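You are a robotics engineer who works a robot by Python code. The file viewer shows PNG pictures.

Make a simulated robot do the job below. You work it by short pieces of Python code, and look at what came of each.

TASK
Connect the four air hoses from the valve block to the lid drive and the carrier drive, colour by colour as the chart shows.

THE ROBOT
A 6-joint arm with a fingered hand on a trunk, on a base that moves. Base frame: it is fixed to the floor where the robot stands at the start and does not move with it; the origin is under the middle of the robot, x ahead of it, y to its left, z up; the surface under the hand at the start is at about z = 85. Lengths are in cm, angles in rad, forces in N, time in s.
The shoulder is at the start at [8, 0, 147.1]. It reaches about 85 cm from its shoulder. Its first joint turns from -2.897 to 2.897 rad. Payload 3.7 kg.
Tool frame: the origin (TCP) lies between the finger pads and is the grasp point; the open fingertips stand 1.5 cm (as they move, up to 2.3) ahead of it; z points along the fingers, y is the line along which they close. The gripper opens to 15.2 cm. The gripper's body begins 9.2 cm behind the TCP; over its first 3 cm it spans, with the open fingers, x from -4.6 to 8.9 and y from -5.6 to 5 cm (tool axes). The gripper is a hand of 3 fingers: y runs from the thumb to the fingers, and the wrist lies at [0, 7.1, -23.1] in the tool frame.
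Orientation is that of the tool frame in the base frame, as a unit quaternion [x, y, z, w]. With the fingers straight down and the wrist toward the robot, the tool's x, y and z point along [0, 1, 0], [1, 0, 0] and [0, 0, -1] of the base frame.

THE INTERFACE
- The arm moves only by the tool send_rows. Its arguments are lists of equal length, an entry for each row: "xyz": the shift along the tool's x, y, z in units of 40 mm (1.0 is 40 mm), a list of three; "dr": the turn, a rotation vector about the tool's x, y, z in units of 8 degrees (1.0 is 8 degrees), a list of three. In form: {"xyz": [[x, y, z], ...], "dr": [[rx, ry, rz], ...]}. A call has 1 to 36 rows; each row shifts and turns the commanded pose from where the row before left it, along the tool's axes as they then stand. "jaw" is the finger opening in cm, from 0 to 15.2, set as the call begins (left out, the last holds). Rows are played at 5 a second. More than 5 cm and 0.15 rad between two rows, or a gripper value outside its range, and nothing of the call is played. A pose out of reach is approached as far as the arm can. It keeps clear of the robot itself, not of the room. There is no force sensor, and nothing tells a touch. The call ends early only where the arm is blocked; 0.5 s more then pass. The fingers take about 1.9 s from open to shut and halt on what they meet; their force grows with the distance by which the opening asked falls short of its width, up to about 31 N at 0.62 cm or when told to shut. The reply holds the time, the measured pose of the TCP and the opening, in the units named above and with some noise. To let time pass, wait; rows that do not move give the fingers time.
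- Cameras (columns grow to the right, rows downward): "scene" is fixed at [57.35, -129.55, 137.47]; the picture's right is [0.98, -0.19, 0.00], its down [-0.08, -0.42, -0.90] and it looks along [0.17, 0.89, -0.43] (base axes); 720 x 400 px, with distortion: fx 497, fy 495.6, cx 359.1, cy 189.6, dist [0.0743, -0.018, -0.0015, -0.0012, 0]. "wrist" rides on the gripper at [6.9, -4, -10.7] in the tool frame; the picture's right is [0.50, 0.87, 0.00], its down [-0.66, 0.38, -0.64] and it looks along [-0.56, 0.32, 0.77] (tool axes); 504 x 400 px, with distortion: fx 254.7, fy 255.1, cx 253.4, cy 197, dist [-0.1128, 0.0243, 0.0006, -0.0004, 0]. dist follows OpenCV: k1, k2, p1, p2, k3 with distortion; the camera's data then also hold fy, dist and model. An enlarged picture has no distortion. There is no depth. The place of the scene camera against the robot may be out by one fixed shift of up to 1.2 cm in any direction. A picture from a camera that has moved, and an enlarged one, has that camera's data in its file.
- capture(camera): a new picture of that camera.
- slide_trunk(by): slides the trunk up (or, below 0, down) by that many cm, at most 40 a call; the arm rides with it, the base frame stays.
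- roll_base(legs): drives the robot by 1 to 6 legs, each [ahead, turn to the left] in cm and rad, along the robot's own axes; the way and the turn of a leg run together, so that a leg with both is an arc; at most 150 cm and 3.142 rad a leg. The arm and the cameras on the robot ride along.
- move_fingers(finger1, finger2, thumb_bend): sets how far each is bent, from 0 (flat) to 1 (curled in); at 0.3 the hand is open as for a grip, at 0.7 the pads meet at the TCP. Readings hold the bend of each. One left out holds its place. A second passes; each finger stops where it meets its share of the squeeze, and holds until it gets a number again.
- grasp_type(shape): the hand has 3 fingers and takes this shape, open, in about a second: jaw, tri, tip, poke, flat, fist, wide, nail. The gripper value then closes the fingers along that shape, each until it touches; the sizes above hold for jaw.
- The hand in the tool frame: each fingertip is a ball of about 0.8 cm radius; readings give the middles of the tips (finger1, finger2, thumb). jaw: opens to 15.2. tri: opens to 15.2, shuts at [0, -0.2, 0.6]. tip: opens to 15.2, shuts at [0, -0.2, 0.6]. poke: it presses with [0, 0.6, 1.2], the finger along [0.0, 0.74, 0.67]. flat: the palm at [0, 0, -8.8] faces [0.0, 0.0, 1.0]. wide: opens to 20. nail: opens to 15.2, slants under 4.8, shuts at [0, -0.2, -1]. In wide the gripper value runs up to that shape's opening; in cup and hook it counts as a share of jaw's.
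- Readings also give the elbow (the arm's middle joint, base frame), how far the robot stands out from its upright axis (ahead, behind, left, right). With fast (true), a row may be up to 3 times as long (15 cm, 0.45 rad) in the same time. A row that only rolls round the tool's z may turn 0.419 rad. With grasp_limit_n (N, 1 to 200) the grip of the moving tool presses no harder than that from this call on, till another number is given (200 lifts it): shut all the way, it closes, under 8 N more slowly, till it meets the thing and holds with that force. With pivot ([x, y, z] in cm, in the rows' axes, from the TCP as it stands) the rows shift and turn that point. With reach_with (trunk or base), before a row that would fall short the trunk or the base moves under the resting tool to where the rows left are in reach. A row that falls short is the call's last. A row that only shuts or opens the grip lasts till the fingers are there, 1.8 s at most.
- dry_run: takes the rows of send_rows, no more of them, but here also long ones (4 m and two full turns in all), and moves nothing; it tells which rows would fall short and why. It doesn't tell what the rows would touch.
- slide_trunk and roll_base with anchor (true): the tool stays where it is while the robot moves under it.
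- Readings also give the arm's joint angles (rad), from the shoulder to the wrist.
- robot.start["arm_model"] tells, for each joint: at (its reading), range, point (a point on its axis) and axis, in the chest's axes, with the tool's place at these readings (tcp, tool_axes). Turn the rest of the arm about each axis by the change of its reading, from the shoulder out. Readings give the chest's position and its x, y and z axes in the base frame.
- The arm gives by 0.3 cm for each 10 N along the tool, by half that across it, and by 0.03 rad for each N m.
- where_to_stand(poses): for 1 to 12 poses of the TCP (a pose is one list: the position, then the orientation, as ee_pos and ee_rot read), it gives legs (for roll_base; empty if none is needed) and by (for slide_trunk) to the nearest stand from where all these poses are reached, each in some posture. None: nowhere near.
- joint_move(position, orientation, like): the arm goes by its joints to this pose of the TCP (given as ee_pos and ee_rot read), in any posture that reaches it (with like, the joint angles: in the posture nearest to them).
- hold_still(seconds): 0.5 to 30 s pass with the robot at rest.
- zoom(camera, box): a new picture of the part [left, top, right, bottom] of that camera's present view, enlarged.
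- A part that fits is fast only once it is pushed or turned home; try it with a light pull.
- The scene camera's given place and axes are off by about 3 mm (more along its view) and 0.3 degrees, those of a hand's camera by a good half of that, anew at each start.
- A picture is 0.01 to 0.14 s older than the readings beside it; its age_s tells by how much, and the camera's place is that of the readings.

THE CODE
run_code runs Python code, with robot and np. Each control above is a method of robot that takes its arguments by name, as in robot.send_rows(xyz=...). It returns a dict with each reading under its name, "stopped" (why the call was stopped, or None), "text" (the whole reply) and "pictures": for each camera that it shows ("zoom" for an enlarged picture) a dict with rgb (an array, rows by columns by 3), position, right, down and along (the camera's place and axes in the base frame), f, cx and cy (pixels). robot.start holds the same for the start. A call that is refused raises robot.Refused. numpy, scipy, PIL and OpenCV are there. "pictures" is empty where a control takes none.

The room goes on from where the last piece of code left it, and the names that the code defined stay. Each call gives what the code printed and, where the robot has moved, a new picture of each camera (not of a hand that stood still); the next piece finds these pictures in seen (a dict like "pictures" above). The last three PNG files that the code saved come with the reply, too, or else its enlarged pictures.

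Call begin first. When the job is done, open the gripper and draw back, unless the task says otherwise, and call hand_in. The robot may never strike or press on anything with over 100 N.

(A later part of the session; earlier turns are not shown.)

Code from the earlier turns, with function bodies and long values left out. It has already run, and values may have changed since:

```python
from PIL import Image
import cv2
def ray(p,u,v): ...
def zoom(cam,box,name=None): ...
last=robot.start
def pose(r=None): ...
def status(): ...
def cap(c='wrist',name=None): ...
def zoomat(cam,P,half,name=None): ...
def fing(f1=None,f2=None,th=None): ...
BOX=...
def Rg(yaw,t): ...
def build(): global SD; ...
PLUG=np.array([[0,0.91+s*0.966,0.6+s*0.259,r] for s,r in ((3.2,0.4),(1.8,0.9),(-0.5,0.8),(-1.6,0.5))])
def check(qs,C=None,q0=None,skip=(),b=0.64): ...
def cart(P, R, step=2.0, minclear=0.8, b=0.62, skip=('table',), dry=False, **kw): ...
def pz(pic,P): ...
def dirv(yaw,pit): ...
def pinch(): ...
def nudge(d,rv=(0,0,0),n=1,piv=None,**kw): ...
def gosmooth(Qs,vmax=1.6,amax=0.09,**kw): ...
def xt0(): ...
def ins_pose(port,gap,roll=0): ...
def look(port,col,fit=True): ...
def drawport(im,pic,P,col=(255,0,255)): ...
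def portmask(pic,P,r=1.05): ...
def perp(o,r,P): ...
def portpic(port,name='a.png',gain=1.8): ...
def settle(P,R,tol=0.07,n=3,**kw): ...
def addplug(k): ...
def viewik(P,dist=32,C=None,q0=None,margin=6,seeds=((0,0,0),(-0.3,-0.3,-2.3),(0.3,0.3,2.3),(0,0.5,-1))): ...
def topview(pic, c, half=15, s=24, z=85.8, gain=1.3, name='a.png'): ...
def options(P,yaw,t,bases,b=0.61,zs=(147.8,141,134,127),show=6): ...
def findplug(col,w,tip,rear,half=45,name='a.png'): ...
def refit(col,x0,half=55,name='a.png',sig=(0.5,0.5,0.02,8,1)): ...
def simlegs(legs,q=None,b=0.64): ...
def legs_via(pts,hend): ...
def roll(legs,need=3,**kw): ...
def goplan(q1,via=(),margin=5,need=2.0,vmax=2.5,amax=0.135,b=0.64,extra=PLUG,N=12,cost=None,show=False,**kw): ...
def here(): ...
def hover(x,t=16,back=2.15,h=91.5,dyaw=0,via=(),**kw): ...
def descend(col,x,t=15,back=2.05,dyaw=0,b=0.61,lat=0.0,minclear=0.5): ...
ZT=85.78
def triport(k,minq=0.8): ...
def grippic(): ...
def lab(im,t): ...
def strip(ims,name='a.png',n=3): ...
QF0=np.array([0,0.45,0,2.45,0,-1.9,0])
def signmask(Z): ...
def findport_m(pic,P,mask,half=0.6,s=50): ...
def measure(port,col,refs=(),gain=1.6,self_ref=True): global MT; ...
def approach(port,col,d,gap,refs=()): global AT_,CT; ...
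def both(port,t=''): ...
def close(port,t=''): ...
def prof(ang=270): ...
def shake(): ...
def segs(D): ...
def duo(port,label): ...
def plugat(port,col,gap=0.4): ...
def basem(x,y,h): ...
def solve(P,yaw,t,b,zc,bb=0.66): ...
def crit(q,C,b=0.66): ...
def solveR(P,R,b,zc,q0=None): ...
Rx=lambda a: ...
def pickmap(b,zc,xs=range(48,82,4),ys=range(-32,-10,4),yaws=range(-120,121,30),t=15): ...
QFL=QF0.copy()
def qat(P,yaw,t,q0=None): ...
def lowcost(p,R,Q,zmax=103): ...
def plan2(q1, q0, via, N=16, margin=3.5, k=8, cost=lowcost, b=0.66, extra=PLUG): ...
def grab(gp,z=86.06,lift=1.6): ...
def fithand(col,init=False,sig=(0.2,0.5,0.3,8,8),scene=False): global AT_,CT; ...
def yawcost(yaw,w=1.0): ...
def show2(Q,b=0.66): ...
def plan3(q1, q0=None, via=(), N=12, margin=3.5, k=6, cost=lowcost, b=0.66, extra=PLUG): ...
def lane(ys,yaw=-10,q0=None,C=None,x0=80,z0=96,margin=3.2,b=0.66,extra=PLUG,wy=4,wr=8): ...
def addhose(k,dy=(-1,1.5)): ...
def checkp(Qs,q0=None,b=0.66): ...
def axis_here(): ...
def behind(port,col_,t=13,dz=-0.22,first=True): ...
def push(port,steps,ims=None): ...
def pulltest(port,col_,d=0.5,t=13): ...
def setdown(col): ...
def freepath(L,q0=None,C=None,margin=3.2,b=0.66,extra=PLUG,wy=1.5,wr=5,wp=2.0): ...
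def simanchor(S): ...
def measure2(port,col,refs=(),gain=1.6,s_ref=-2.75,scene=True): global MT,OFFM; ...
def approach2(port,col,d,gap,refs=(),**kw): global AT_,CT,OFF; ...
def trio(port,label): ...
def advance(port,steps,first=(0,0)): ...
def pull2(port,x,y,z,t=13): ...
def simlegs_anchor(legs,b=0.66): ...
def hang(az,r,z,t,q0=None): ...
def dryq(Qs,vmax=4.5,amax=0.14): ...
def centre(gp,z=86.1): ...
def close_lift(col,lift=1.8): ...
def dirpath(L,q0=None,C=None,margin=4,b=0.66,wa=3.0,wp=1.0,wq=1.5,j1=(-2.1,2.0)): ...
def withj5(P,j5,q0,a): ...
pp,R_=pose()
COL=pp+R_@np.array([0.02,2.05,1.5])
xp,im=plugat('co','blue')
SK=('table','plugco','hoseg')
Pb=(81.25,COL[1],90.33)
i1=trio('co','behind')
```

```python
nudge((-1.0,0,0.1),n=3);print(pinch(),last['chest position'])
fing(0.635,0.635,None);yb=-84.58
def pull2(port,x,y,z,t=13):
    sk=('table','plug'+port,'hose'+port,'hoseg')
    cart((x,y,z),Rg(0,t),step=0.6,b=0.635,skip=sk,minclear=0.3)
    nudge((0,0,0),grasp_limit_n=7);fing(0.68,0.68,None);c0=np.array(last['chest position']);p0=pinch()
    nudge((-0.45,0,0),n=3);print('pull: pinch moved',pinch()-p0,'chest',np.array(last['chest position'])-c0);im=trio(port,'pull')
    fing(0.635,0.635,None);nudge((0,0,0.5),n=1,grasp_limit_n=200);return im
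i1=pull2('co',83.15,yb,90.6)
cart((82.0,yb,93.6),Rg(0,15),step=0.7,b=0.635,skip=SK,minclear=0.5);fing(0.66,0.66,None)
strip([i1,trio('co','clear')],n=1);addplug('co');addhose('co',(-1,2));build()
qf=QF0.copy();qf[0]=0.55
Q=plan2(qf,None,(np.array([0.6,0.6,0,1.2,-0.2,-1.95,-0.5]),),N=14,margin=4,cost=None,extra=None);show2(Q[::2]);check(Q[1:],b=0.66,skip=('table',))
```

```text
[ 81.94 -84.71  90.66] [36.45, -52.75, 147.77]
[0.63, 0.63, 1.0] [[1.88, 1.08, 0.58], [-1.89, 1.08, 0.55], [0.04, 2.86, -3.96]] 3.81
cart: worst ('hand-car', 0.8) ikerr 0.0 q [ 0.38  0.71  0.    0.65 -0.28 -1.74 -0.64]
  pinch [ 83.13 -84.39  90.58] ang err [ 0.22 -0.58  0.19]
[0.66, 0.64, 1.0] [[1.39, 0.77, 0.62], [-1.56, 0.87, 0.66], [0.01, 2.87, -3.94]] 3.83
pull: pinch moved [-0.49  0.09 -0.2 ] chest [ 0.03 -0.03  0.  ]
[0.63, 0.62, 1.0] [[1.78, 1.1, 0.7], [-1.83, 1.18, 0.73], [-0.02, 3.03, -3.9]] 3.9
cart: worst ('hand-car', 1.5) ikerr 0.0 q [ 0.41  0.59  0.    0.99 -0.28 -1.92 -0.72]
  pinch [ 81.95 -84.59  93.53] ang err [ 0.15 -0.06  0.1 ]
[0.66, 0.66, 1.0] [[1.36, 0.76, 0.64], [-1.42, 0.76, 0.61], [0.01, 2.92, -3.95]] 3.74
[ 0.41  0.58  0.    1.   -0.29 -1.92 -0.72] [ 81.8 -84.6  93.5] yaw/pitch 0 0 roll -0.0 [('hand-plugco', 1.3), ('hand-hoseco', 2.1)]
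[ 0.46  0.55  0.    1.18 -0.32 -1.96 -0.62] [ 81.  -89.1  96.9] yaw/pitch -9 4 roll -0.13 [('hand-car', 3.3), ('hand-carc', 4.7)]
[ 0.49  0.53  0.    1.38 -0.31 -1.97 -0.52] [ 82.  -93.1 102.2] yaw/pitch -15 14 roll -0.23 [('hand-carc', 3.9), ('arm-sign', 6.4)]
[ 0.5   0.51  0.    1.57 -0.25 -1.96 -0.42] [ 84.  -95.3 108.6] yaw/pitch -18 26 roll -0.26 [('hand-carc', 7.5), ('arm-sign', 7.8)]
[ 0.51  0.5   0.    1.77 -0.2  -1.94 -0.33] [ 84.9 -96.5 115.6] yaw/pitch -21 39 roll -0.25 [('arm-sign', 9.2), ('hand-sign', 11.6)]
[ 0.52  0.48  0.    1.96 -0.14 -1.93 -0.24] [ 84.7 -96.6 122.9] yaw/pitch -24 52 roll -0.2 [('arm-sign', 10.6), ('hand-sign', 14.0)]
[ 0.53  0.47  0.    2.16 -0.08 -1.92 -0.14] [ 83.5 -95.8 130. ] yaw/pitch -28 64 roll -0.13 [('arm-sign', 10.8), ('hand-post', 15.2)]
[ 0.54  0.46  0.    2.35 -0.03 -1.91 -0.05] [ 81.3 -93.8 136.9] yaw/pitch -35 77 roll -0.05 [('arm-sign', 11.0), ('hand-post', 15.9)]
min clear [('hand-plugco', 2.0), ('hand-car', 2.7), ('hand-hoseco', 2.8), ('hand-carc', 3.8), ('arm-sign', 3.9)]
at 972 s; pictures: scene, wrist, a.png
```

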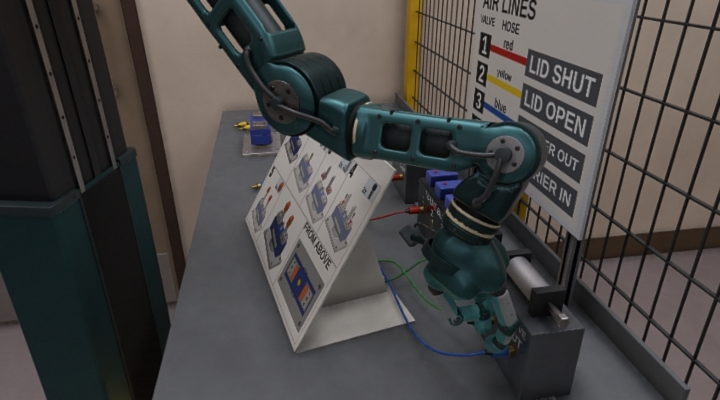

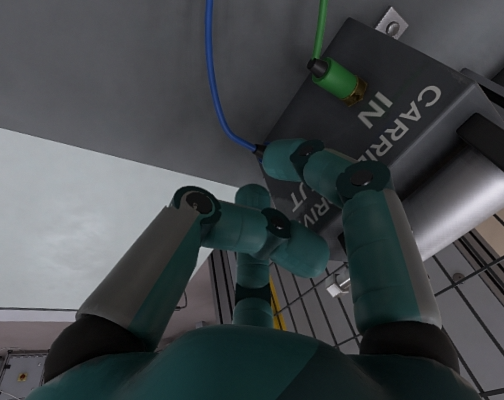

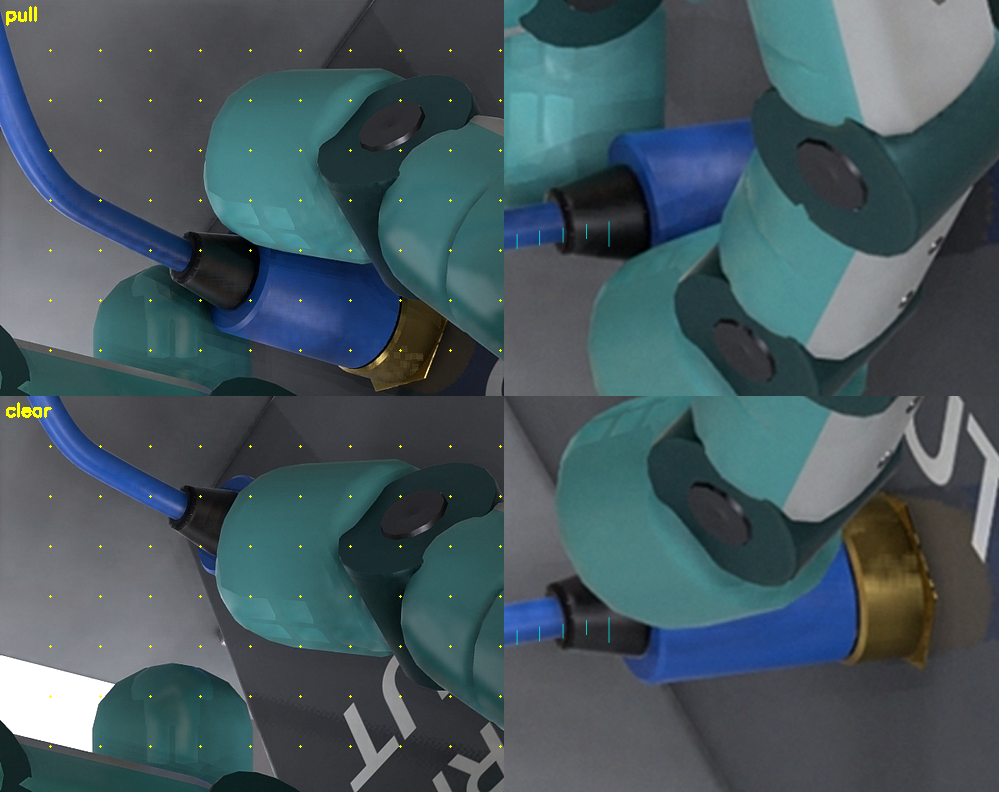

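```python
gosmooth(Q[1:],vmax=2.2,amax=0.12)
roll([[-11.2,0.0]],need=2)
check([QFL],b=0.66);gosmooth([QFL],vmax=4.5,amax=0.14)
zoom('scene',[200,130,560,330],'b.png')
qv=viewik((58,-22,86),27,seeds=((0,0,0),(0.3,0.3,2.3),(-0.3,-0.3,-2.3),(0,0.5,1)))
```

```text
30 rows
p [ 79.69 -92.4  139.17] z [ 0.68 -0.72  0.13] x [0.73 0.69 0.01] open 3.72 q [ 0.56  0.45  0.    2.44  0.01 -1.89  0.01] base [36.71, -52.82, -0.264] chest z 147.77
end 25.9 -49.9 -0.264 arm ('arm-sign', 13.0) column-table 5.6 base 4.8
p [ 69.02 -89.5  139.07] z [ 0.68 -0.72  0.13] x [0.73 0.69 0.01] open 3.77 q [ 0.56  0.45  0.    2.44  0.01 -1.89  0.01] base [26.0, -49.67, -0.263] chest z 147.66
min clear [('hand-board', 11.9), ('arm-sign', 12.2), ('hand-post', 14.7), ('hand-fence', 19.4), ('hand-sign', 19.6)]
24 rows
p [ 73.38 -19.26 139.05] z [0.77 0.63 0.12] x [-0.63  0.77 -0.  ] open 3.74 q [-0.95  0.45  0.    2.45  0.   -1.9  -0.  ] base [26.01, -49.67, -0.263] chest z 147.78
0.5 [-1.43  0.58  0.    1.13 -0.87 -1.97 -1.74] cam [ 58. -22. 113.] [('hand-lever', 6.6), ('hand-sign', 8.4)]
0.6 [-1.01 -0.04  0.    2.13  0.64 -1.62  1.92] cam [ 56. -19. 114.] [('hand-sign', 5.8), ('arm-sign', 10.3)]
0.6 [-1.01 -0.04  0.    2.13  0.64 -1.62  1.92] cam [ 56. -19. 114.] [('hand-sign', 5.8), ('arm-sign', 10.3)]
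at 985 s; pictures: scene, wrist, b.png
```

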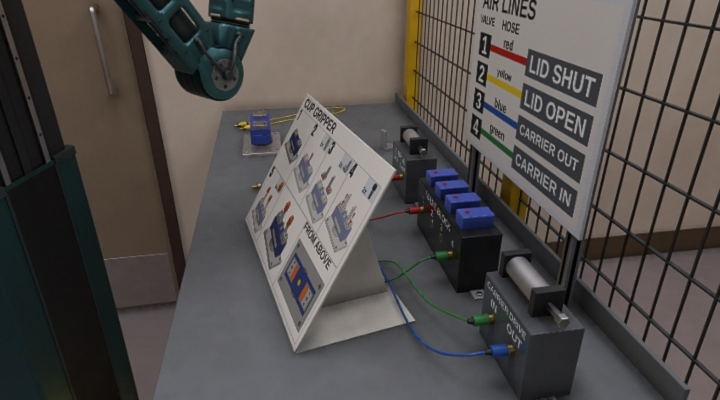

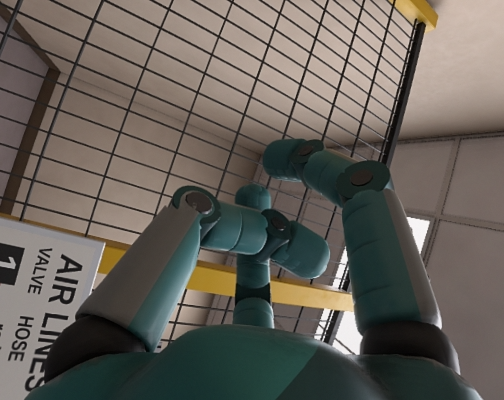

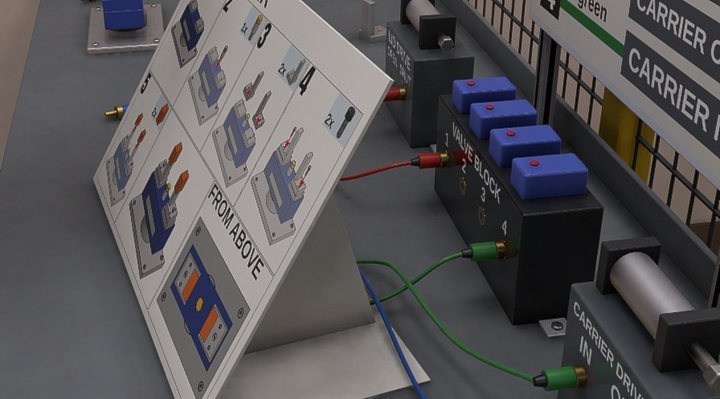

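```python
qv=np.array([-1.43,0.58,0,1.13,-0.87,-1.97,-1.74])
Q=plan2(qv,None,(np.array([-1.35,0.6,0,1.8,-0.4,-1.95,-0.8]),),N=12,margin=5,cost=None,extra=None);m=check(Q[1:],b=0.66,skip=('table',));assert m>3
Q[:,5]=np.maximum(Q[:,5],-1.99);gosmooth(Q[1:],vmax=3,amax=0.13)
W2=cap('wrist');topview(W2,(62,-23),18,20,z=85.6)
```

```text
min clear [('hand-lever', 4.9), ('hand-sign', 8.3), ('hand-wbox', 8.7), ('arm-lever', 13.6), ('arm-sign', 13.8)]
27 rows
p [ 58.11 -17.82 100.03] z [-0.02 -0.28 -0.96] x [-0.54 -0.81  0.25] open 3.74 q [-1.43  0.58  0.    1.13 -0.87 -1.97 -1.74] base [26.01, -49.67, -0.263] chest z 147.78
at 991 s; pictures: scene, wrist, a.png
```

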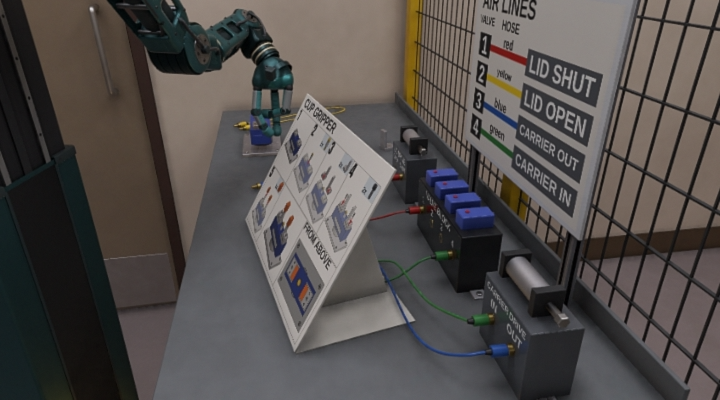

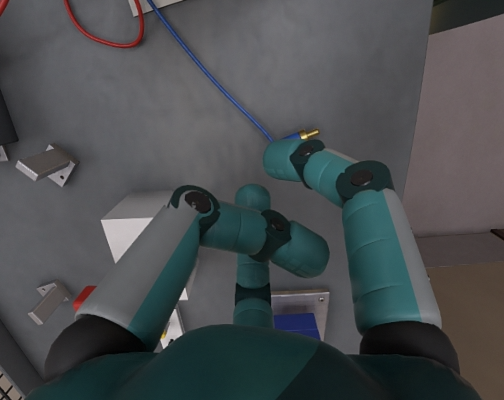

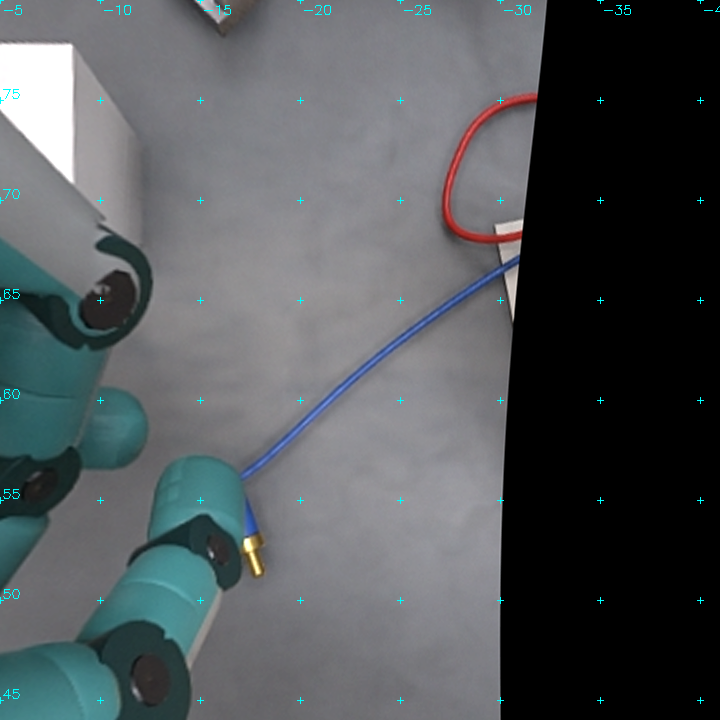

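```python
xB=np.r_[52.7,-17.6,ZT,195,0];gp=xB[:3]-1.75*dirv(195,0)
qat((gp[0],gp[1],86),198,15,q0=[-1.3,0.4,0,1.1,-0.4,-1.2,-2.4])
qh=qat((gp[0],gp[1],90.5),198,15,q0=[-1.3,0.4,0,1.1,-0.4,-1.2,-2.4])
fing(0.61,0.61,None);goplan(qh,b=0.61,extra=None,need=3)
x=refit('blue',xB,50)
x,gp=descend('blue',x,t=15,back=1.75,dyaw=2,b=0.61)
centre(gp,86.05);Image.fromarray(lab(grippic(),'centred')).save('b.png')
```

```text
q [-1.29  0.35  0.    1.11 -0.31 -1.14 -2.34] err 0.0 [('hand-wbox', 3.3), ('hand-lever', 5.7), ('arm-lever', 7.3)]
q [-1.29  0.32  0.    1.32 -0.29 -1.32 -2.4 ] err 0.0 [('hand-wbox', 5.5), ('hand-lever', 5.8), ('hand-sign', 8.8)]
[0.61, 0.61, 1.0] [[2.19, 1.32, 0.55], [-2.15, 1.31, 0.64], [-0.01, 3.06, -3.83]] 3.87
min clear [('hand-wbox', 5.4), ('hand-lever', 5.7), ('hand-sign', 5.7), ('arm-lever', 9.0), ('arm-sign', 11.6)]
14 rows
p [ 55.26 -16.74  90.75] z [-0.24 -0.08 -0.97] x [ 0.31 -0.95  0.  ] open 3.86 q [-1.3   0.32  0.    1.32 -0.29 -1.31 -2.4 ] base [26.01, -49.67, -0.263] chest z 147.78
plug [ 52.6  -17.33  85.83 200.02   1.15] 184
[0.61, 0.61, 1.0] [[2.19, 1.32, 0.55], [-2.15, 1.31, 0.64], [-0.02, 3.01, -3.89]] 3.86
cart: worst ('hand-wbox', 4.1) ikerr 0.0 q [-1.3   0.34  0.    1.19 -0.28 -1.2  -2.43]
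  pinch [ 54.32 -16.72  87.83] ang err [-0.28  0.04  0.01]
  settled [ 54.31 -16.73  88.09]
plug [ 52.59 -17.32  85.84 200.11   1.35] 199
pinch [ 54.19 -16.69  86.37] want [ 54.23 -16.71  85.84] off [ 0.04 -0.03]
[ 54.34 -16.77  85.99]
[0.64, 0.63, 1.0] [[1.75, 1.03, 0.5], [-1.97, 1.14, 0.47], [0.05, 2.95, -4.07]] 3.7
[0.64, 0.65, 1.0] [[1.75, 1.03, 0.5], [-1.72, 1.05, 0.51], [0.05, 2.95, -4.07]] 3.7
[0.66, 0.65, 1.0] [[1.6, 0.86, 0.66], [-1.72, 1.05, 0.51], [0.05, 2.95, -4.07]] 3.7
at 1003 s; pictures: scene, wrist, a.png, b.png
```

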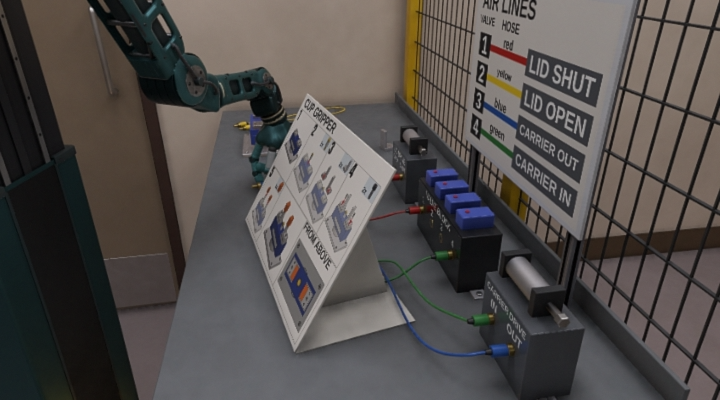

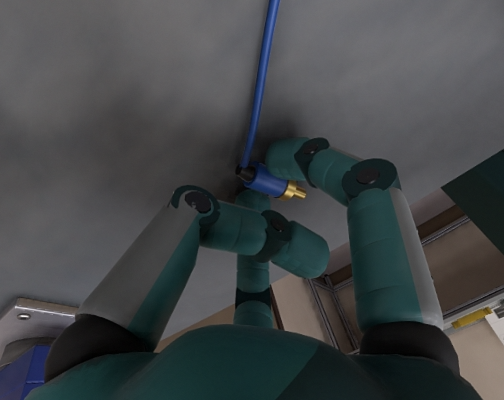

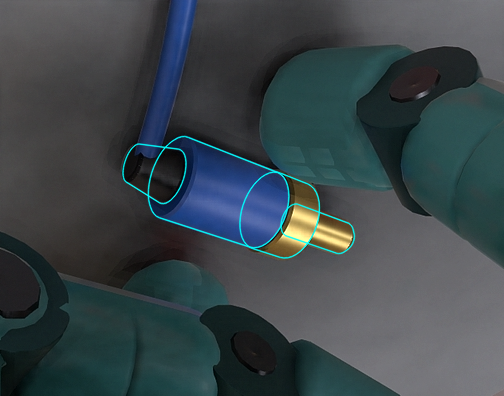

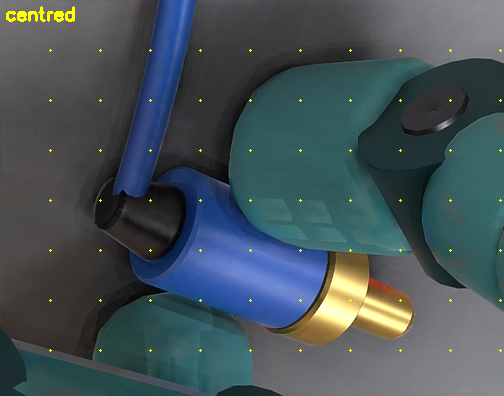

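```python
nudge((0,0,0.12));fing(None,0.658,None);print(pinch())
xh=close_lift('blue')
```

```text
[0.65, 0.65, 1.0] [[1.64, 0.86, 0.59], [-1.6, 0.98, 0.67], [0.05, 2.95, -4.07]] 3.77
[ 54.46 -16.82  86.08]
[0.67, 0.66, 1.0] [[1.29, 0.66, 0.7], [-1.36, 0.68, 0.67], [-0.07, 2.92, -3.94]] 3.79
[[1.29, 0.66, 0.7], [-1.36, 0.68, 0.67], [0.01, 2.95, -4.05]] [ 54.18 -16.86  87.83]
[[1.29, 0.66, 0.7], [-1.36, 0.68, 0.67], [0.01, 2.95, -4.05]]
in hand [-0.12  2.16  1.33 89.91 13.32] 154
tips [[1.29, 0.66, 0.7], [-1.36, 0.68, 0.67]]
at 1010 s; pictures: scene, wrist, b.png, a.png
```

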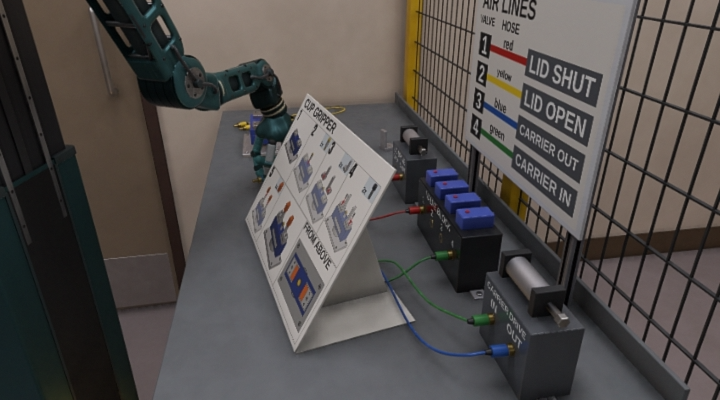

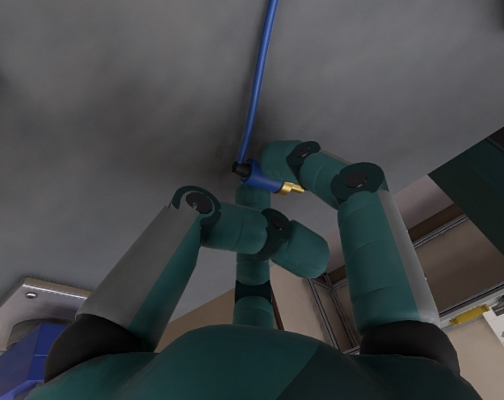

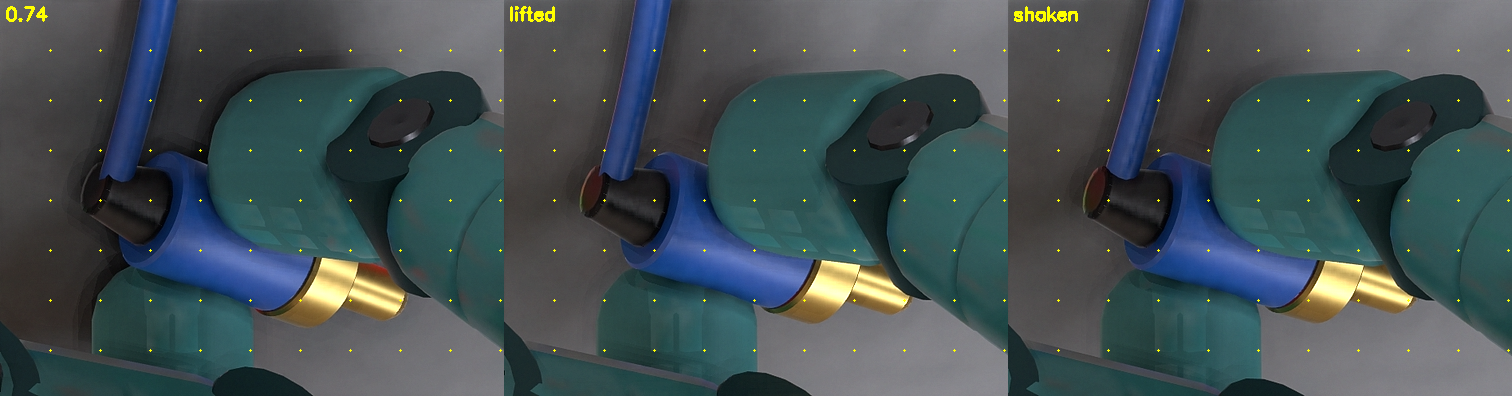

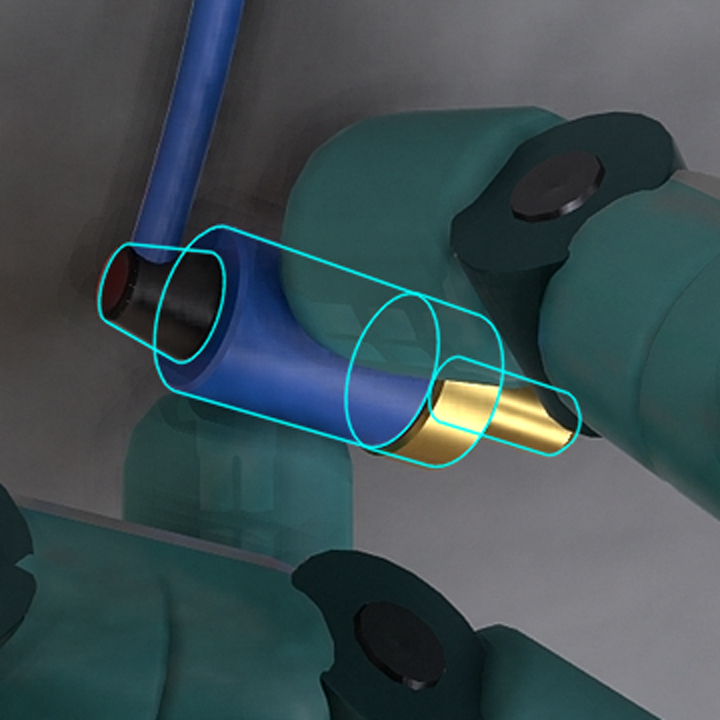

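```python
PLUG[0]=(0,3.4,1.6,0.35);del BOX['hoseg'];BOX['hoseg']=((70,77),(-66,-48),(85,92.5));build()
Q1=freepath([((55.5,-18,90),185),((57,-18.5,90.5),150),((57.5,-18.5,90.5),115),((58,-18.5,91),80),((59,-19.5,92),45),((61,-21,94),15),((63.5,-21.5,97),0),((67,-22,99.5),-10),((72,-23.5,100.5),-10),((76.5,-26,100),-15)],wy=3);show2(Q1);checkp(Q1)
Q2=lane([-29,-33,-37,-41,-45,-48],yaw=[-15,-18,-20,-22,-22,-22],q0=Q1[-1],margin=3.0,z0=97,wr=5);show2(Q2);checkp(Q2,q0=Q1[-1])
Q3=np.array([qat((81.3,-51,94.6),-15,23),qat((81.4,-53.5,93.2),-7,18),qat((81.3,-56.2,92.0),0,14)]);checkp(Q3,q0=Q2[-1]);qat((83.3,-56.2,90.3),0,12);
```

```text
[-1.23  0.36  0.    1.25 -0.28 -1.36 -2.26] [ 55.5 -18.   90. ] yaw/pitch -174 4 roll -0.0 [('hand-wbox', 5.4), ('hand-lever', 6.2)]
[-1.09  0.37  0.    1.22 -0.2  -1.53 -1.85] [ 57.  -18.5  90.5] yaw/pitch 154 13 roll 0.0 [('hand-sign', 3.1), ('arm-sign', 4.9)]
[-1.03  0.45  0.    1.07 -0.13 -1.59 -1.74] [ 57.6 -18.5  90.5] yaw/pitch 142 18 roll 0.1 [('hand-sign', 2.6), ('arm-sign', 2.8)]
[-1.02  0.61  0.    0.77 -0.12 -1.63 -1.65] [ 58.1 -18.4  90.9] yaw/pitch 132 19 roll 0.26 [('hand-sign', 2.4), ('arm-sign', 2.7)]
[-0.96  0.74  0.    0.5  -0.09 -1.62 -1.61] [ 59.2 -19.4  92. ] yaw/pitch 124 19 roll 0.37 [('hand-sign', 2.2), ('arm-sign', 2.5)]
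[-0.85  0.76  0.    0.5   0.01 -1.7  -1.6 ] [ 61.3 -20.9  94.2] yaw/pitch 114 24 roll 0.43 [('hand-sign', 2.1), ('arm-sign', 2.2)]
[-0.71  0.76  0.    0.5   0.2  -1.74 -1.58] [ 63.8 -21.3  97. ] yaw/pitch 99 33 roll 0.46 [('hand-sign', 1.9), ('arm-sign', 2.9)]
[-0.59  0.76  0.    0.5   0.37 -1.76 -1.53] [ 67.3 -21.8  99.6] yaw/pitch 84 40 roll 0.47 [('hand-sign', 1.8), ('arm-sign', 3.2)]
[-0.47  0.75  0.    0.5   0.52 -1.75 -1.35] [ 72.2 -23.5 100.6] yaw/pitch 61 40 roll 0.55 [('hand-sign', 2.5), ('arm-sign', 2.6)]
[-0.39  0.75  0.    0.5   0.56 -1.7  -1.2 ] [ 76.6 -26.  100. ] yaw/pitch 48 37 roll 0.58 [('arm-sign', 2.6), ('hand-sign', 3.7)]
plug min 2.0 min clear [('hand-sign', 1.7), ('arm-sign', 1.9), ('hand-wbox', 4.0), ('hand-lidc', 4.5), ('hand-lever', 5.3)]
[-0.67  0.88  0.    0.5   0.36 -1.85  0.58] [ 79.7 -29.   96.1] yaw/pitch -10 -9 roll 0.05 [('hand-plugls', 4.2), ('hand-lid', 4.3)]
[-0.6   0.86  0.    0.55  0.37 -1.9   0.68] [ 80.2 -33.   96.5] yaw/pitch -18 -10 roll -0.01 [('hand-lid', 3.6), ('hand-lidc', 3.9)]
[-0.53  0.82  0.    0.65  0.35 -1.96  0.66] [ 81.2 -37.   96.6] yaw/pitch -20 -9 roll -0.01 [('hand-lidc', 2.9), ('hand-lid', 3.6)]
[-0.44  0.81  0.    0.6   0.36 -1.98  0.62] [ 80.  -41.   95.3] yaw/pitch -23 -14 roll -0.02 [('hand-valve', 3.8), ('hand-lidc', 3.9)]
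[-0.36  0.86  0.    0.5   0.34 -1.98  0.58] [ 80.2 -45.   95.5] yaw/pitch -25 -16 roll -0.04 [('hand-valves', 2.6), ('hand-valve', 2.9)]
[-0.3   0.84  0.    0.5   0.29 -1.98  0.49] [ 80.2 -48.   94.7] yaw/pitch -24 -15 roll -0.03 [('hand-valve', 2.6), ('hand-hoseg', 2.6)]
plug min 2.1 min clear [('hand-valves', 2.6), ('hand-valve', 2.6), ('hand-hoseg', 2.6), ('hand-plugv1', 2.7), ('arm-sign', 2.9)]
q [-0.3   0.44  0.    1.28  0.1  -2.    0.33] err 0.0 [('arm-sign', 1.9), ('hand-valve', 2.7), ('hand-sign', 3.3)]
q [-0.23  0.52  0.    1.1   0.04 -2.    0.1 ] err 0.0 [('arm-sign', 1.6), ('hand-hoseg', 2.7), ('hand-valve', 2.8)]
q [-0.17  0.6   0.    0.91 -0.04 -1.96 -0.1 ] err 0.0 [('hand-hosev4', 0.9), ('arm-sign', 1.7), ('hand-hoseg', 1.9)]
plug min 0.8 min clear [('hand-hosev4', 0.9), ('arm-sign', 1.6), ('hand-valve', 1.7), ('hand-hoseg', 1.9), ('hand-plugv1', 2.1)]
q [-0.18  0.86  0.    0.31 -0.04 -1.66 -0.08] err 0.0 [('hand-valve', 0.7), ('hand-hoseg', 0.8), ('hand-hosev4', 1.2)]
at 1010 s; pictures: none, as the robot has not moved
```

```python
q=np.array(last['joint angles']);Q0=[]
for P_,yw,t in (((54.5,-16.8,88),180,12),((55,-17,88),150,10),((55.5,-17,88),120,10),((56,-17,88),90,12),((56.5,-17.3,88),60,15),((57.5,-18,88.5),30,16),((59.5,-19.5,91),15,20)):
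    q=qat(P_,yw,t,q0=q);Q0.append(q)
Q0=np.array(Q0);checkp(Q0)
Q1=freepath([((61.5,-21,94),8),((63.5,-21.5,97),0),((67,-22,99.5),-10),((72,-23.5,100.5),-10),((76.5,-26,100),-15)],q0=Q0[-1],wy=3);show2(Q1);checkp(Q1,q0=Q0[-1])
Q2=lane([-29,-33,-37,-41,-45,-48],yaw=[-15,-18,-20,-22,-22,-22],q0=Q1[-1],margin=3.0,z0=97,wr=5);show2(Q2);checkp(Q2,q0=Q1[-1]);checkp(Q3,q0=Q2[-1])
```

```text
q [-1.32  0.32  0.    1.23 -0.44 -1.32 -2.02] err 0.0 [('hand-wbox', 5.5), ('hand-sign', 6.4), ('hand-lever', 6.7)]
q [-1.33  0.34  0.    1.19 -0.52 -1.55 -1.53] err 0.0 [('hand-sign', 2.9), ('hand-lever', 7.8), ('hand-wbox', 7.9)]
q [-1.32  0.39  0.    1.12 -0.46 -1.77 -1.07] err 0.0 [('hand-sign', 4.8), ('hand-wbox', 6.7), ('hand-lever', 8.3)]
q [-1.28  0.4   0.    1.11 -0.27 -1.92 -0.59] err 0.0 [('hand-sign', 6.1), ('hand-wbox', 6.7), ('arm-sign', 9.0)]
q [-1.25  0.36  0.    1.17 -0.03 -1.97 -0.06] err 0.0 [('hand-sign', 7.0), ('hand-wbox', 8.4), ('arm-sign', 8.7)]
q [-1.23  0.34  0.    1.22  0.19 -1.94  0.47] err 0.0 [('hand-sign', 7.8), ('hand-wbox', 8.9), ('arm-sign', 9.0)]
q [-1.2   0.29  0.    1.39  0.23 -1.94  0.73] err 0.0 [('hand-sign', 6.3), ('hand-wbox', 7.6), ('arm-sign', 8.6)]
plug min 1.7 min clear [('hand-sign', 2.9), ('hand-wbox', 4.1), ('hand-lever', 5.5), ('arm-lever', 7.7), ('arm-sign', 8.6)]
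[-1.17  0.26  0.    1.54  0.21 -1.98  0.83] [ 61.5 -21.   94. ] yaw/pitch 8 9 roll 0.0 [('hand-sign', 5.0), ('hand-wbox', 7.4)]
[-1.18  0.26  0.    1.63  0.16 -1.98  0.96] [ 63.5 -21.5  97. ] yaw/pitch 0 15 roll 0.01 [('hand-sign', 5.0), ('hand-wbox', 7.8)]
[-1.14  0.33  0.    1.61  0.13 -1.98  1.09] [ 67.  -22.   99.5] yaw/pitch -10 18 roll 0.01 [('hand-sign', 4.7), ('arm-sign', 8.1)]
[-1.03  0.41  0.    1.51  0.11 -1.98  1.  ] [ 72.  -23.5 100.5] yaw/pitch -11 18 roll 0.0 [('hand-sign', 3.1), ('arm-sign', 5.9)]
[-0.9   0.51  0.    1.35  0.16 -1.96  0.95] [ 76.5 -26.  100. ] yaw/pitch -15 14 roll 0.01 [('hand-sign', 3.4), ('arm-sign', 5.2)]
plug min 5.4 min clear [('hand-sign', 3.1), ('arm-sign', 5.1), ('hand-lever', 7.0), ('hand-wbox', 7.3), ('hand-hosels', 8.5)]
[-0.78  0.56  0.    1.17  0.23 -1.93  0.84] [ 78.5 -29.   97.4] yaw/pitch -15 8 roll 0.0 [('arm-sign', 4.1), ('hand-sign', 4.3)]
[-0.68  0.59  0.    1.12  0.27 -1.98  0.8 ] [ 79.6 -33.   97. ] yaw/pitch -18 4 roll -0.0 [('arm-sign', 4.0), ('hand-lid', 4.6)]
[-0.59  0.58  0.    1.12  0.26 -1.98  0.75] [ 80.6 -37.   96.5] yaw/pitch -21 3 roll -0.0 [('arm-sign', 3.7), ('hand-lid', 4.2)]
[-0.54  0.47  0.    1.27  0.22 -1.98  0.75] [ 79.9 -41.   95.8] yaw/pitch -24 7 roll -0.0 [('arm-sign', 2.6), ('hand-valve', 4.3)]
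[-0.48  0.39  0.    1.41  0.15 -1.98  0.68] [ 80.  -45.   96.3] yaw/pitch -24 12 roll 0.0 [('arm-sign', 2.6), ('hand-sign', 2.8)]
[-0.42  0.38  0.    1.42  0.12 -1.98  0.67] [ 80.3 -48.   96.3] yaw/pitch -27 13 roll -0.02 [('arm-sign', 2.6), ('hand-sign', 2.6)]
plug min 2.5 min clear [('hand-sign', 2.6), ('arm-sign', 2.6), ('hand-valve', 3.5), ('hand-hoseg', 3.7), ('hand-lid', 4.0)]
plug min 0.9 min clear [('hand-hosev4', 0.9), ('arm-sign', 1.6), ('hand-hoseg', 1.9), ('hand-plugv4', 2.1), ('hand-valve', 2.6)]
at 1010 s; pictures: none, as the robot has not moved
```

```python
import inspect
status()
print([np.array(x).shape for x in (Q0,Q1,Q2,Q3)])
```

```text
p [ 55.18 -16.43  88.15] z [-0.24 -0.1  -0.97] x [ 0.37 -0.93  0.  ] open 3.76 q [-1.3   0.35  0.    1.19 -0.28 -1.2  -2.43] base [26.01, -49.67, -0.263] chest z 147.78
[(7, 7), (5, 7), (6, 7), (3, 7)]
at 1010 s; pictures: none, as the robot has not moved
```

```python
gosmooth(Q0,vmax=1,amax=0.06);status();print(pinch(),last['fingertips'])
```

```text
61 rows
p [ 58.28 -19.64  91.23] z [ 0.33  0.09 -0.94] x [-0.26  0.96  0.  ] open 3.78 q [-1.2   0.29  0.    1.39  0.23 -1.95  0.72] base [26.01, -49.67, -0.263] chest z 147.78
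p [ 58.28 -19.64  91.23] z [ 0.33  0.09 -0.94] x [-0.26  0.96  0.  ] open 3.78 q [-1.2   0.29  0.    1.39  0.23 -1.95  0.72] base [26.01, -49.67, -0.263] chest z 147.78
[ 59.3  -19.36  90.98] [[1.12, 0.64, 0.58], [-1.34, 0.81, 0.78], [0.01, 2.95, -4.05]]
at 1023 s; pictures: scene, wrist
```

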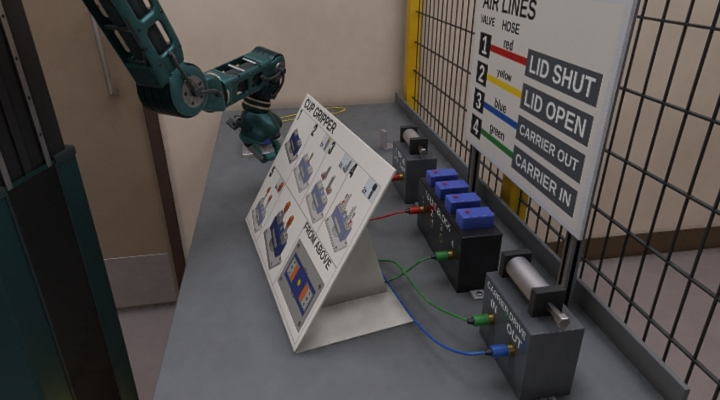

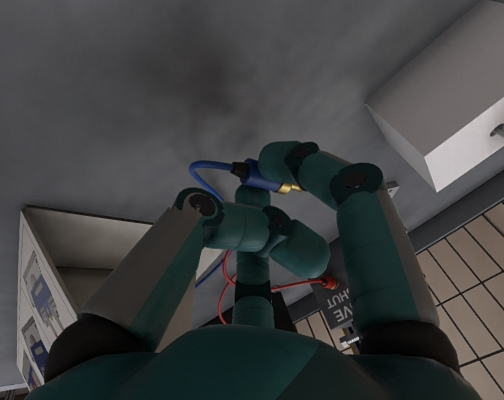

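```python
show2(Q1)
gosmooth(Q1[:3],vmax=1,amax=0.06);print(pinch(),last['fingertips'])
Z=zoomat('wrist',np.array([70,-30,86.]),120);Image.fromarray(Z['rgb']).save('a.png')
```

```text
[-1.17  0.26  0.    1.54  0.21 -1.98  0.83] [ 61.5 -21.   94. ] yaw/pitch 8 9 roll 0.0 [('hand-sign', 4.9), ('hand-wbox', 7.4)]
[-1.18  0.26  0.    1.63  0.16 -1.98  0.96] [ 63.5 -21.5  97. ] yaw/pitch 0 15 roll 0.01 [('hand-sign', 5.0), ('hand-wbox', 7.8)]
[-1.14  0.33  0.    1.61  0.13 -1.98  1.09] [ 67.  -22.   99.5] yaw/pitch -10 18 roll 0.01 [('hand-sign', 4.6), ('arm-sign', 8.0)]
[-1.03  0.41  0.    1.51  0.11 -1.98  1.  ] [ 72.  -23.5 100.5] yaw/pitch -11 18 roll 0.0 [('hand-sign', 3.0), ('arm-sign', 5.9)]
[-0.9   0.51  0.    1.35  0.16 -1.96  0.95] [ 76.5 -26.  100. ] yaw/pitch -15 14 roll 0.01 [('hand-sign', 3.4), ('arm-sign', 5.2)]
18 rows
p [ 65.99 -21.82  99.55] z [ 0.54 -0.08 -0.84] x [0.16 0.99 0.01] open 3.77 q [-1.14  0.33  0.    1.61  0.12 -1.98  1.09] base [26.01, -49.67, -0.263] chest z 147.78
[ 67.07 -22.    99.55] [[1.12, 0.64, 0.58], [-1.34, 0.81, 0.78], [0.01, 2.95, -4.05]]
at 1027 s; pictures: scene, wrist, a.png
```

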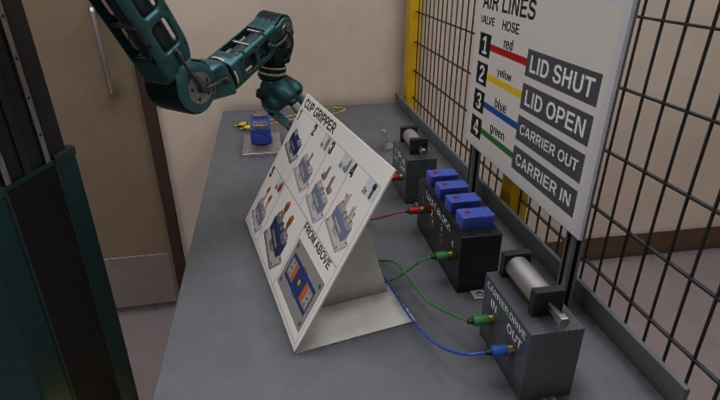

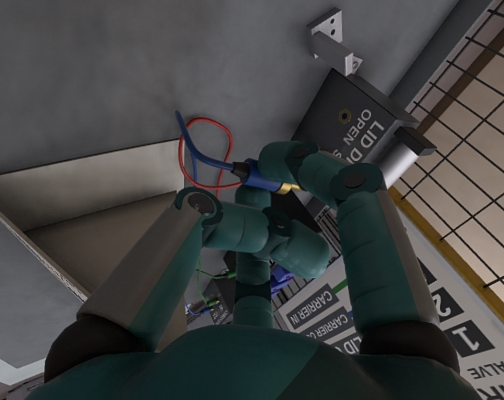

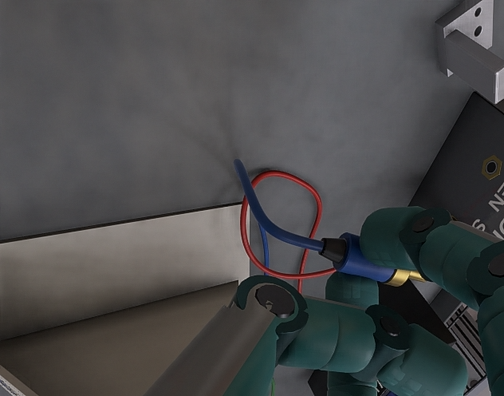

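```python
Z=zoom('wrist',[160,100,260,215]);Image.fromarray(cv2.resize(np.clip(Z['rgb']*1.5,0,255).astype(np.uint8),None,fx=2,fy=2,interpolation=cv2.INTER_CUBIC)).save('a.png');print(Z['rgb'].shape)
```

```text
(396, 504, 3)
at 1027 s; pictures: a.png
```

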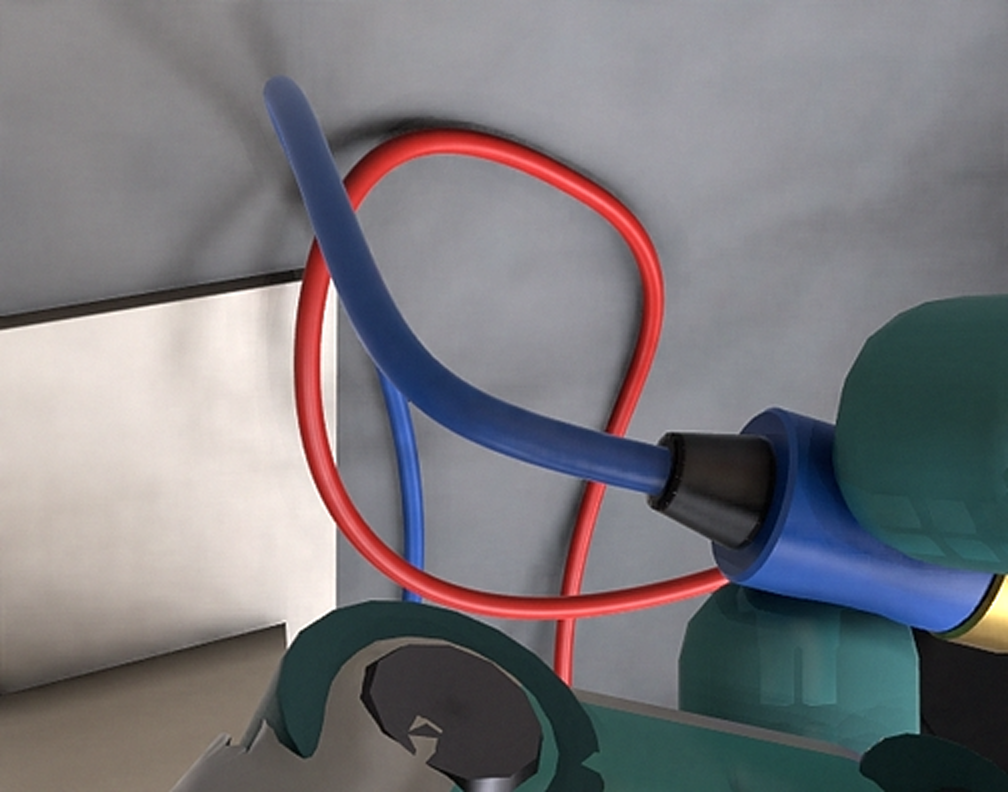

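```python
Za=Z
Qt=freepath([((68.5,-20.5,99.5),-8),((70,-19,99.5),-5)]);show2(Qt);checkp(Qt)
gosmooth(Qt,vmax=1,amax=0.06)
Z=zoomat('wrist',np.array([69,-30,87.]),65);Zb=Z;Image.fromarray(cv2.resize(np.clip(Z['rgb']*1.5,0,255).astype(np.uint8),None,fx=2,fy=2,interpolation=cv2.INTER_CUBIC)).save('a.png')
```

```text
[-1.11  0.42  0.    1.48  0.17 -1.98  1.06] [ 68.5 -20.5  99.5] yaw/pitch -9 15 roll 0.01 [('hand-sign', 5.6), ('hand-lever', 6.6)]
[-1.08  0.51  0.    1.34  0.21 -1.98  0.99] [ 70.  -19.   99.5] yaw/pitch -6 11 roll 0.01 [('hand-lever', 5.8), ('hand-sign', 6.8)]
plug min 7.9 min clear [('hand-sign', 5.1), ('hand-lever', 5.8), ('hand-wbox', 6.9), ('arm-sign', 8.0), ('hand-hosels', 11.2)]
9 rows
p [ 69.05 -18.81  99.56] z [ 0.44 -0.04 -0.9 ] x [0.11 0.99 0.01] open 3.77 q [-1.07  0.51  0.    1.34  0.21 -1.98  0.99] base [26.01, -49.67, -0.263] chest z 147.78
at 1029 s; pictures: scene, wrist, a.png
```

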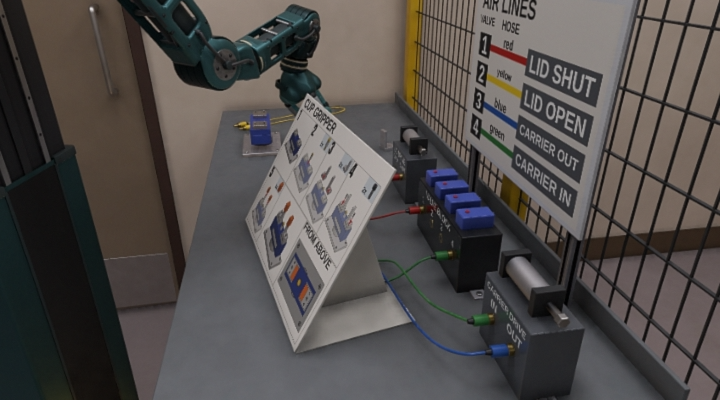

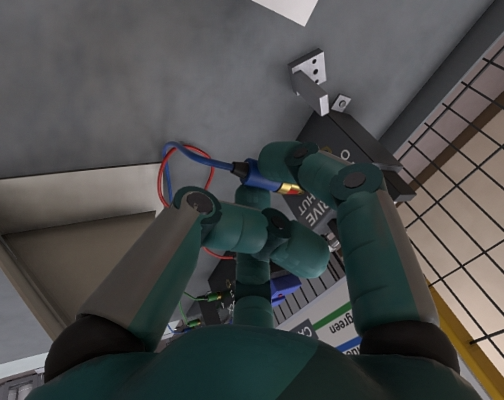

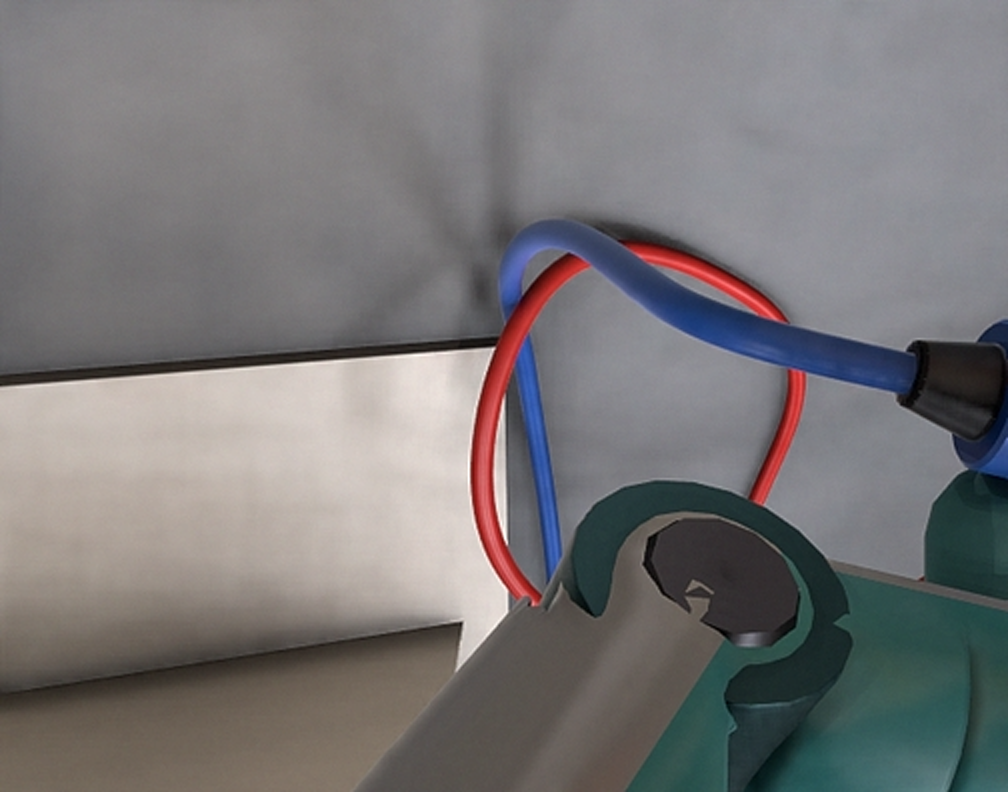

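```python
print({k:v for k,v in BOX.items()})
from scipy import ndimage as ndi
def cmask(Z,col):
    r,g,b=[Z['rgb'][...,i].astype(float) for i in range(3)]
    if col=='red':return (r>1.8*g)&(r>1.8*b)&(r>50)
    if col=='blue':return (b>1.45*r)&(b>1.25*g)&(b>40)
    if col=='yellow':return (r>1.7*b)&(g>1.5*b)&(r>60)
    if col=='green':return (g>1.5*r)&(g>1.3*b)&(g>35)
def skel(m):
    d=ndi.distance_transform_edt(m);mx=ndi.maximum_filter(d,3);return (d>=mx-0.3)&(d>1.5),d
sa,da=skel(cmask(Za,'red'));sb,db=skel(cmask(Zb,'red'))
dist_b=ndi.distance_transform_edt(~sb)
vs,us=np.nonzero(sa);ang=np.arctan2(vs-vs.mean(),us-us.mean());o=np.argsort(ang)
for i in o[::max(1,len(o)//30)]:
    oo,r=ray(Za,us[i],vs[i]);zs=np.arange(85.1,93,0.1);P=oo+r*((zs-oo[2])/r[2])[:,None]
    uv=np.array([pz(Zb,p) for p in P]);ok=(uv[:,0]>0)&(uv[:,0]<503)&(uv[:,1]>0)&(uv[:,1]<395)
    dd=np.full(len(P),99.);dd[ok]=ndi.map_coordinates(dist_b,[uv[ok,1],uv[ok,0]],order=1);k=dd.argmin()
    print(us[i],vs[i],P[k].round(1),dd[k].round(1),(dd<1.5).sum())
```

```text
{'table': ((39, 107), (-91, 52), (82, 85)), 'valve': ((85.4, 95), (-65.5, -41.3), (85, 96.1)), 'valves': ((86.6, 94), (-64.5, -42), (95, 99.5)), 'lid': ((85.4, 94), (-32.2, -19.3), (85, 96.1)), 'lidc': ((87, 93), (-36, -19), (95, 101)), 'car': ((85.3, 94), (-87.8, -74.7), (85, 96.1)), 'carc': ((87, 93), (-92, -74.5), (95, 100.5)), 'board': ((96.5, 101), (-77, -30), (102, 133)), 'fence': ((106, 110), (-95, 55), (0, 230)), 'wbox': ((65.6, 73.3), (-11.9, -1.4), (85, 94.3)), 'lever': ((64.3, 74), (-7.6, -4.8), (94, 101.7)), 'fix': ((50, 57), (7, 21.5), (85, 97)), 'fixp': ((48.4, 59.5), (4.7, 23), (85, 86.2)), 'wall': ((-100, 110), (54, 60), (0, 250)), 'brk': ((79, 84.1), (-18.4, -13), (85, 90.5)), 'hold': ((70, 76), (6, 22), (85, 90)), 'plugv1':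 ((81.3, 85.5), (-45.9, -44.300000000000004), (85, 91.4)), 'plugls': ((81.3, 85.5), (-29.37, -27.77), (85, 91.4)), 'hosev1': ((74, 81.3), (-46.1, -43.6), (85, 90.6)), 'hosels': ((74, 81.3), (-31.57, -27.57), (85, 90.6)), 'plugv4': ((81.3, 85.5), (-62.4, -60.800000000000004), (85, 91.4)), 'hosev4': ((74, 81.3), (-62.6, -58.6), (85, 90.6)), 'plugci': ((81.3, 85.5), (-79.0, -77.4), (85, 91.4)), 'post': ((96, 101), (-79, -74), (85, 133)), 'pad1': ((69, 73), (28, 31.5), (85, 87.5)), 'pad2': ((69.3, 73), (35.5, 38.5), (85, 87.5)), 'plugco': ((81.3, 85.5), (-85.0, -83.4), (85, 91.4)), 'hoseco': ((74, 81.3), (-85.2, -82.2), (85, 90.6)), 'hoseg': ((70, 77), (-66, -48), (85, 92.5))}
154 199 [ 68.7 -32.1  85.7] 0.4 7
153 186 [ 68.9 -32.1  85.1] 0.7 4
153 171 [ 68.8 -31.4  85.1] 2.4 0
155 153 [ 68.7 -30.7  85.1] 5.0 0
157 127 [ 68.6 -29.6  85.1] 10.9 0
192 79 [ 69.4 -27.8  85.1] 10.0 0
213 71 [ 68.8 -26.2  87.2] 8.8 0
225 70 [ 68.3 -25.2  88.6] 6.4 0
243 73 [ 67.6 -23.9  90.7] 0.1 18
265 81 [ 71.7 -27.7  85.3] 0.7 7
289 93 [ 72.9 -28.2  85.1] 0.3 4
306 104 [ 73.7 -28.7  85.1] 0.5 3
316 115 [ 74.3 -29.1  85.1] 3.2 0
325 139 [ 74.4 -29.5  85.9] 4.6 0
326 158 [ 75.2 -30.9  85.3] 0.1 7
322 177 [ 75.2 -31.6  85.5] 0.0 10
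310 209 [ 75.2 -33.2  85.5] 0.1 8
342 293 [ 74.1 -32.8  90.2] 66.0 0
294 256 [ 75.7 -36.1  85.1] 26.7 0
292 265 [ 75.7 -36.7  85.1] 34.0 0
302 302 [ 77.1 -39.2  85.1] 63.8 0
292 302 [ 69.7 -29.6  93. ] 60.3 0
282 315 [ 69.5 -30.1  93. ] 57.1 0
281 330 [ 69.7 -30.8  93. ] 64.5 0
260 304 [ 68.6 -29.5  93. ] 33.2 0
238 301 [ 67.9 -29.3  93. ] 17.3 0
205 289 [ 68.9 -32.2  89.8] 0.9 4
191 279 [ 68.7 -32.3  89.3] 0.6 4
174 260 [ 68.5 -32.4  88.3] 0.3 6
160 231 [ 68.5 -32.3  87. ] 0.1 5
156 217 [ 68.6 -32.4  86.3] 0.0 8
at 1029 s; pictures: none, as the robot has not moved
```

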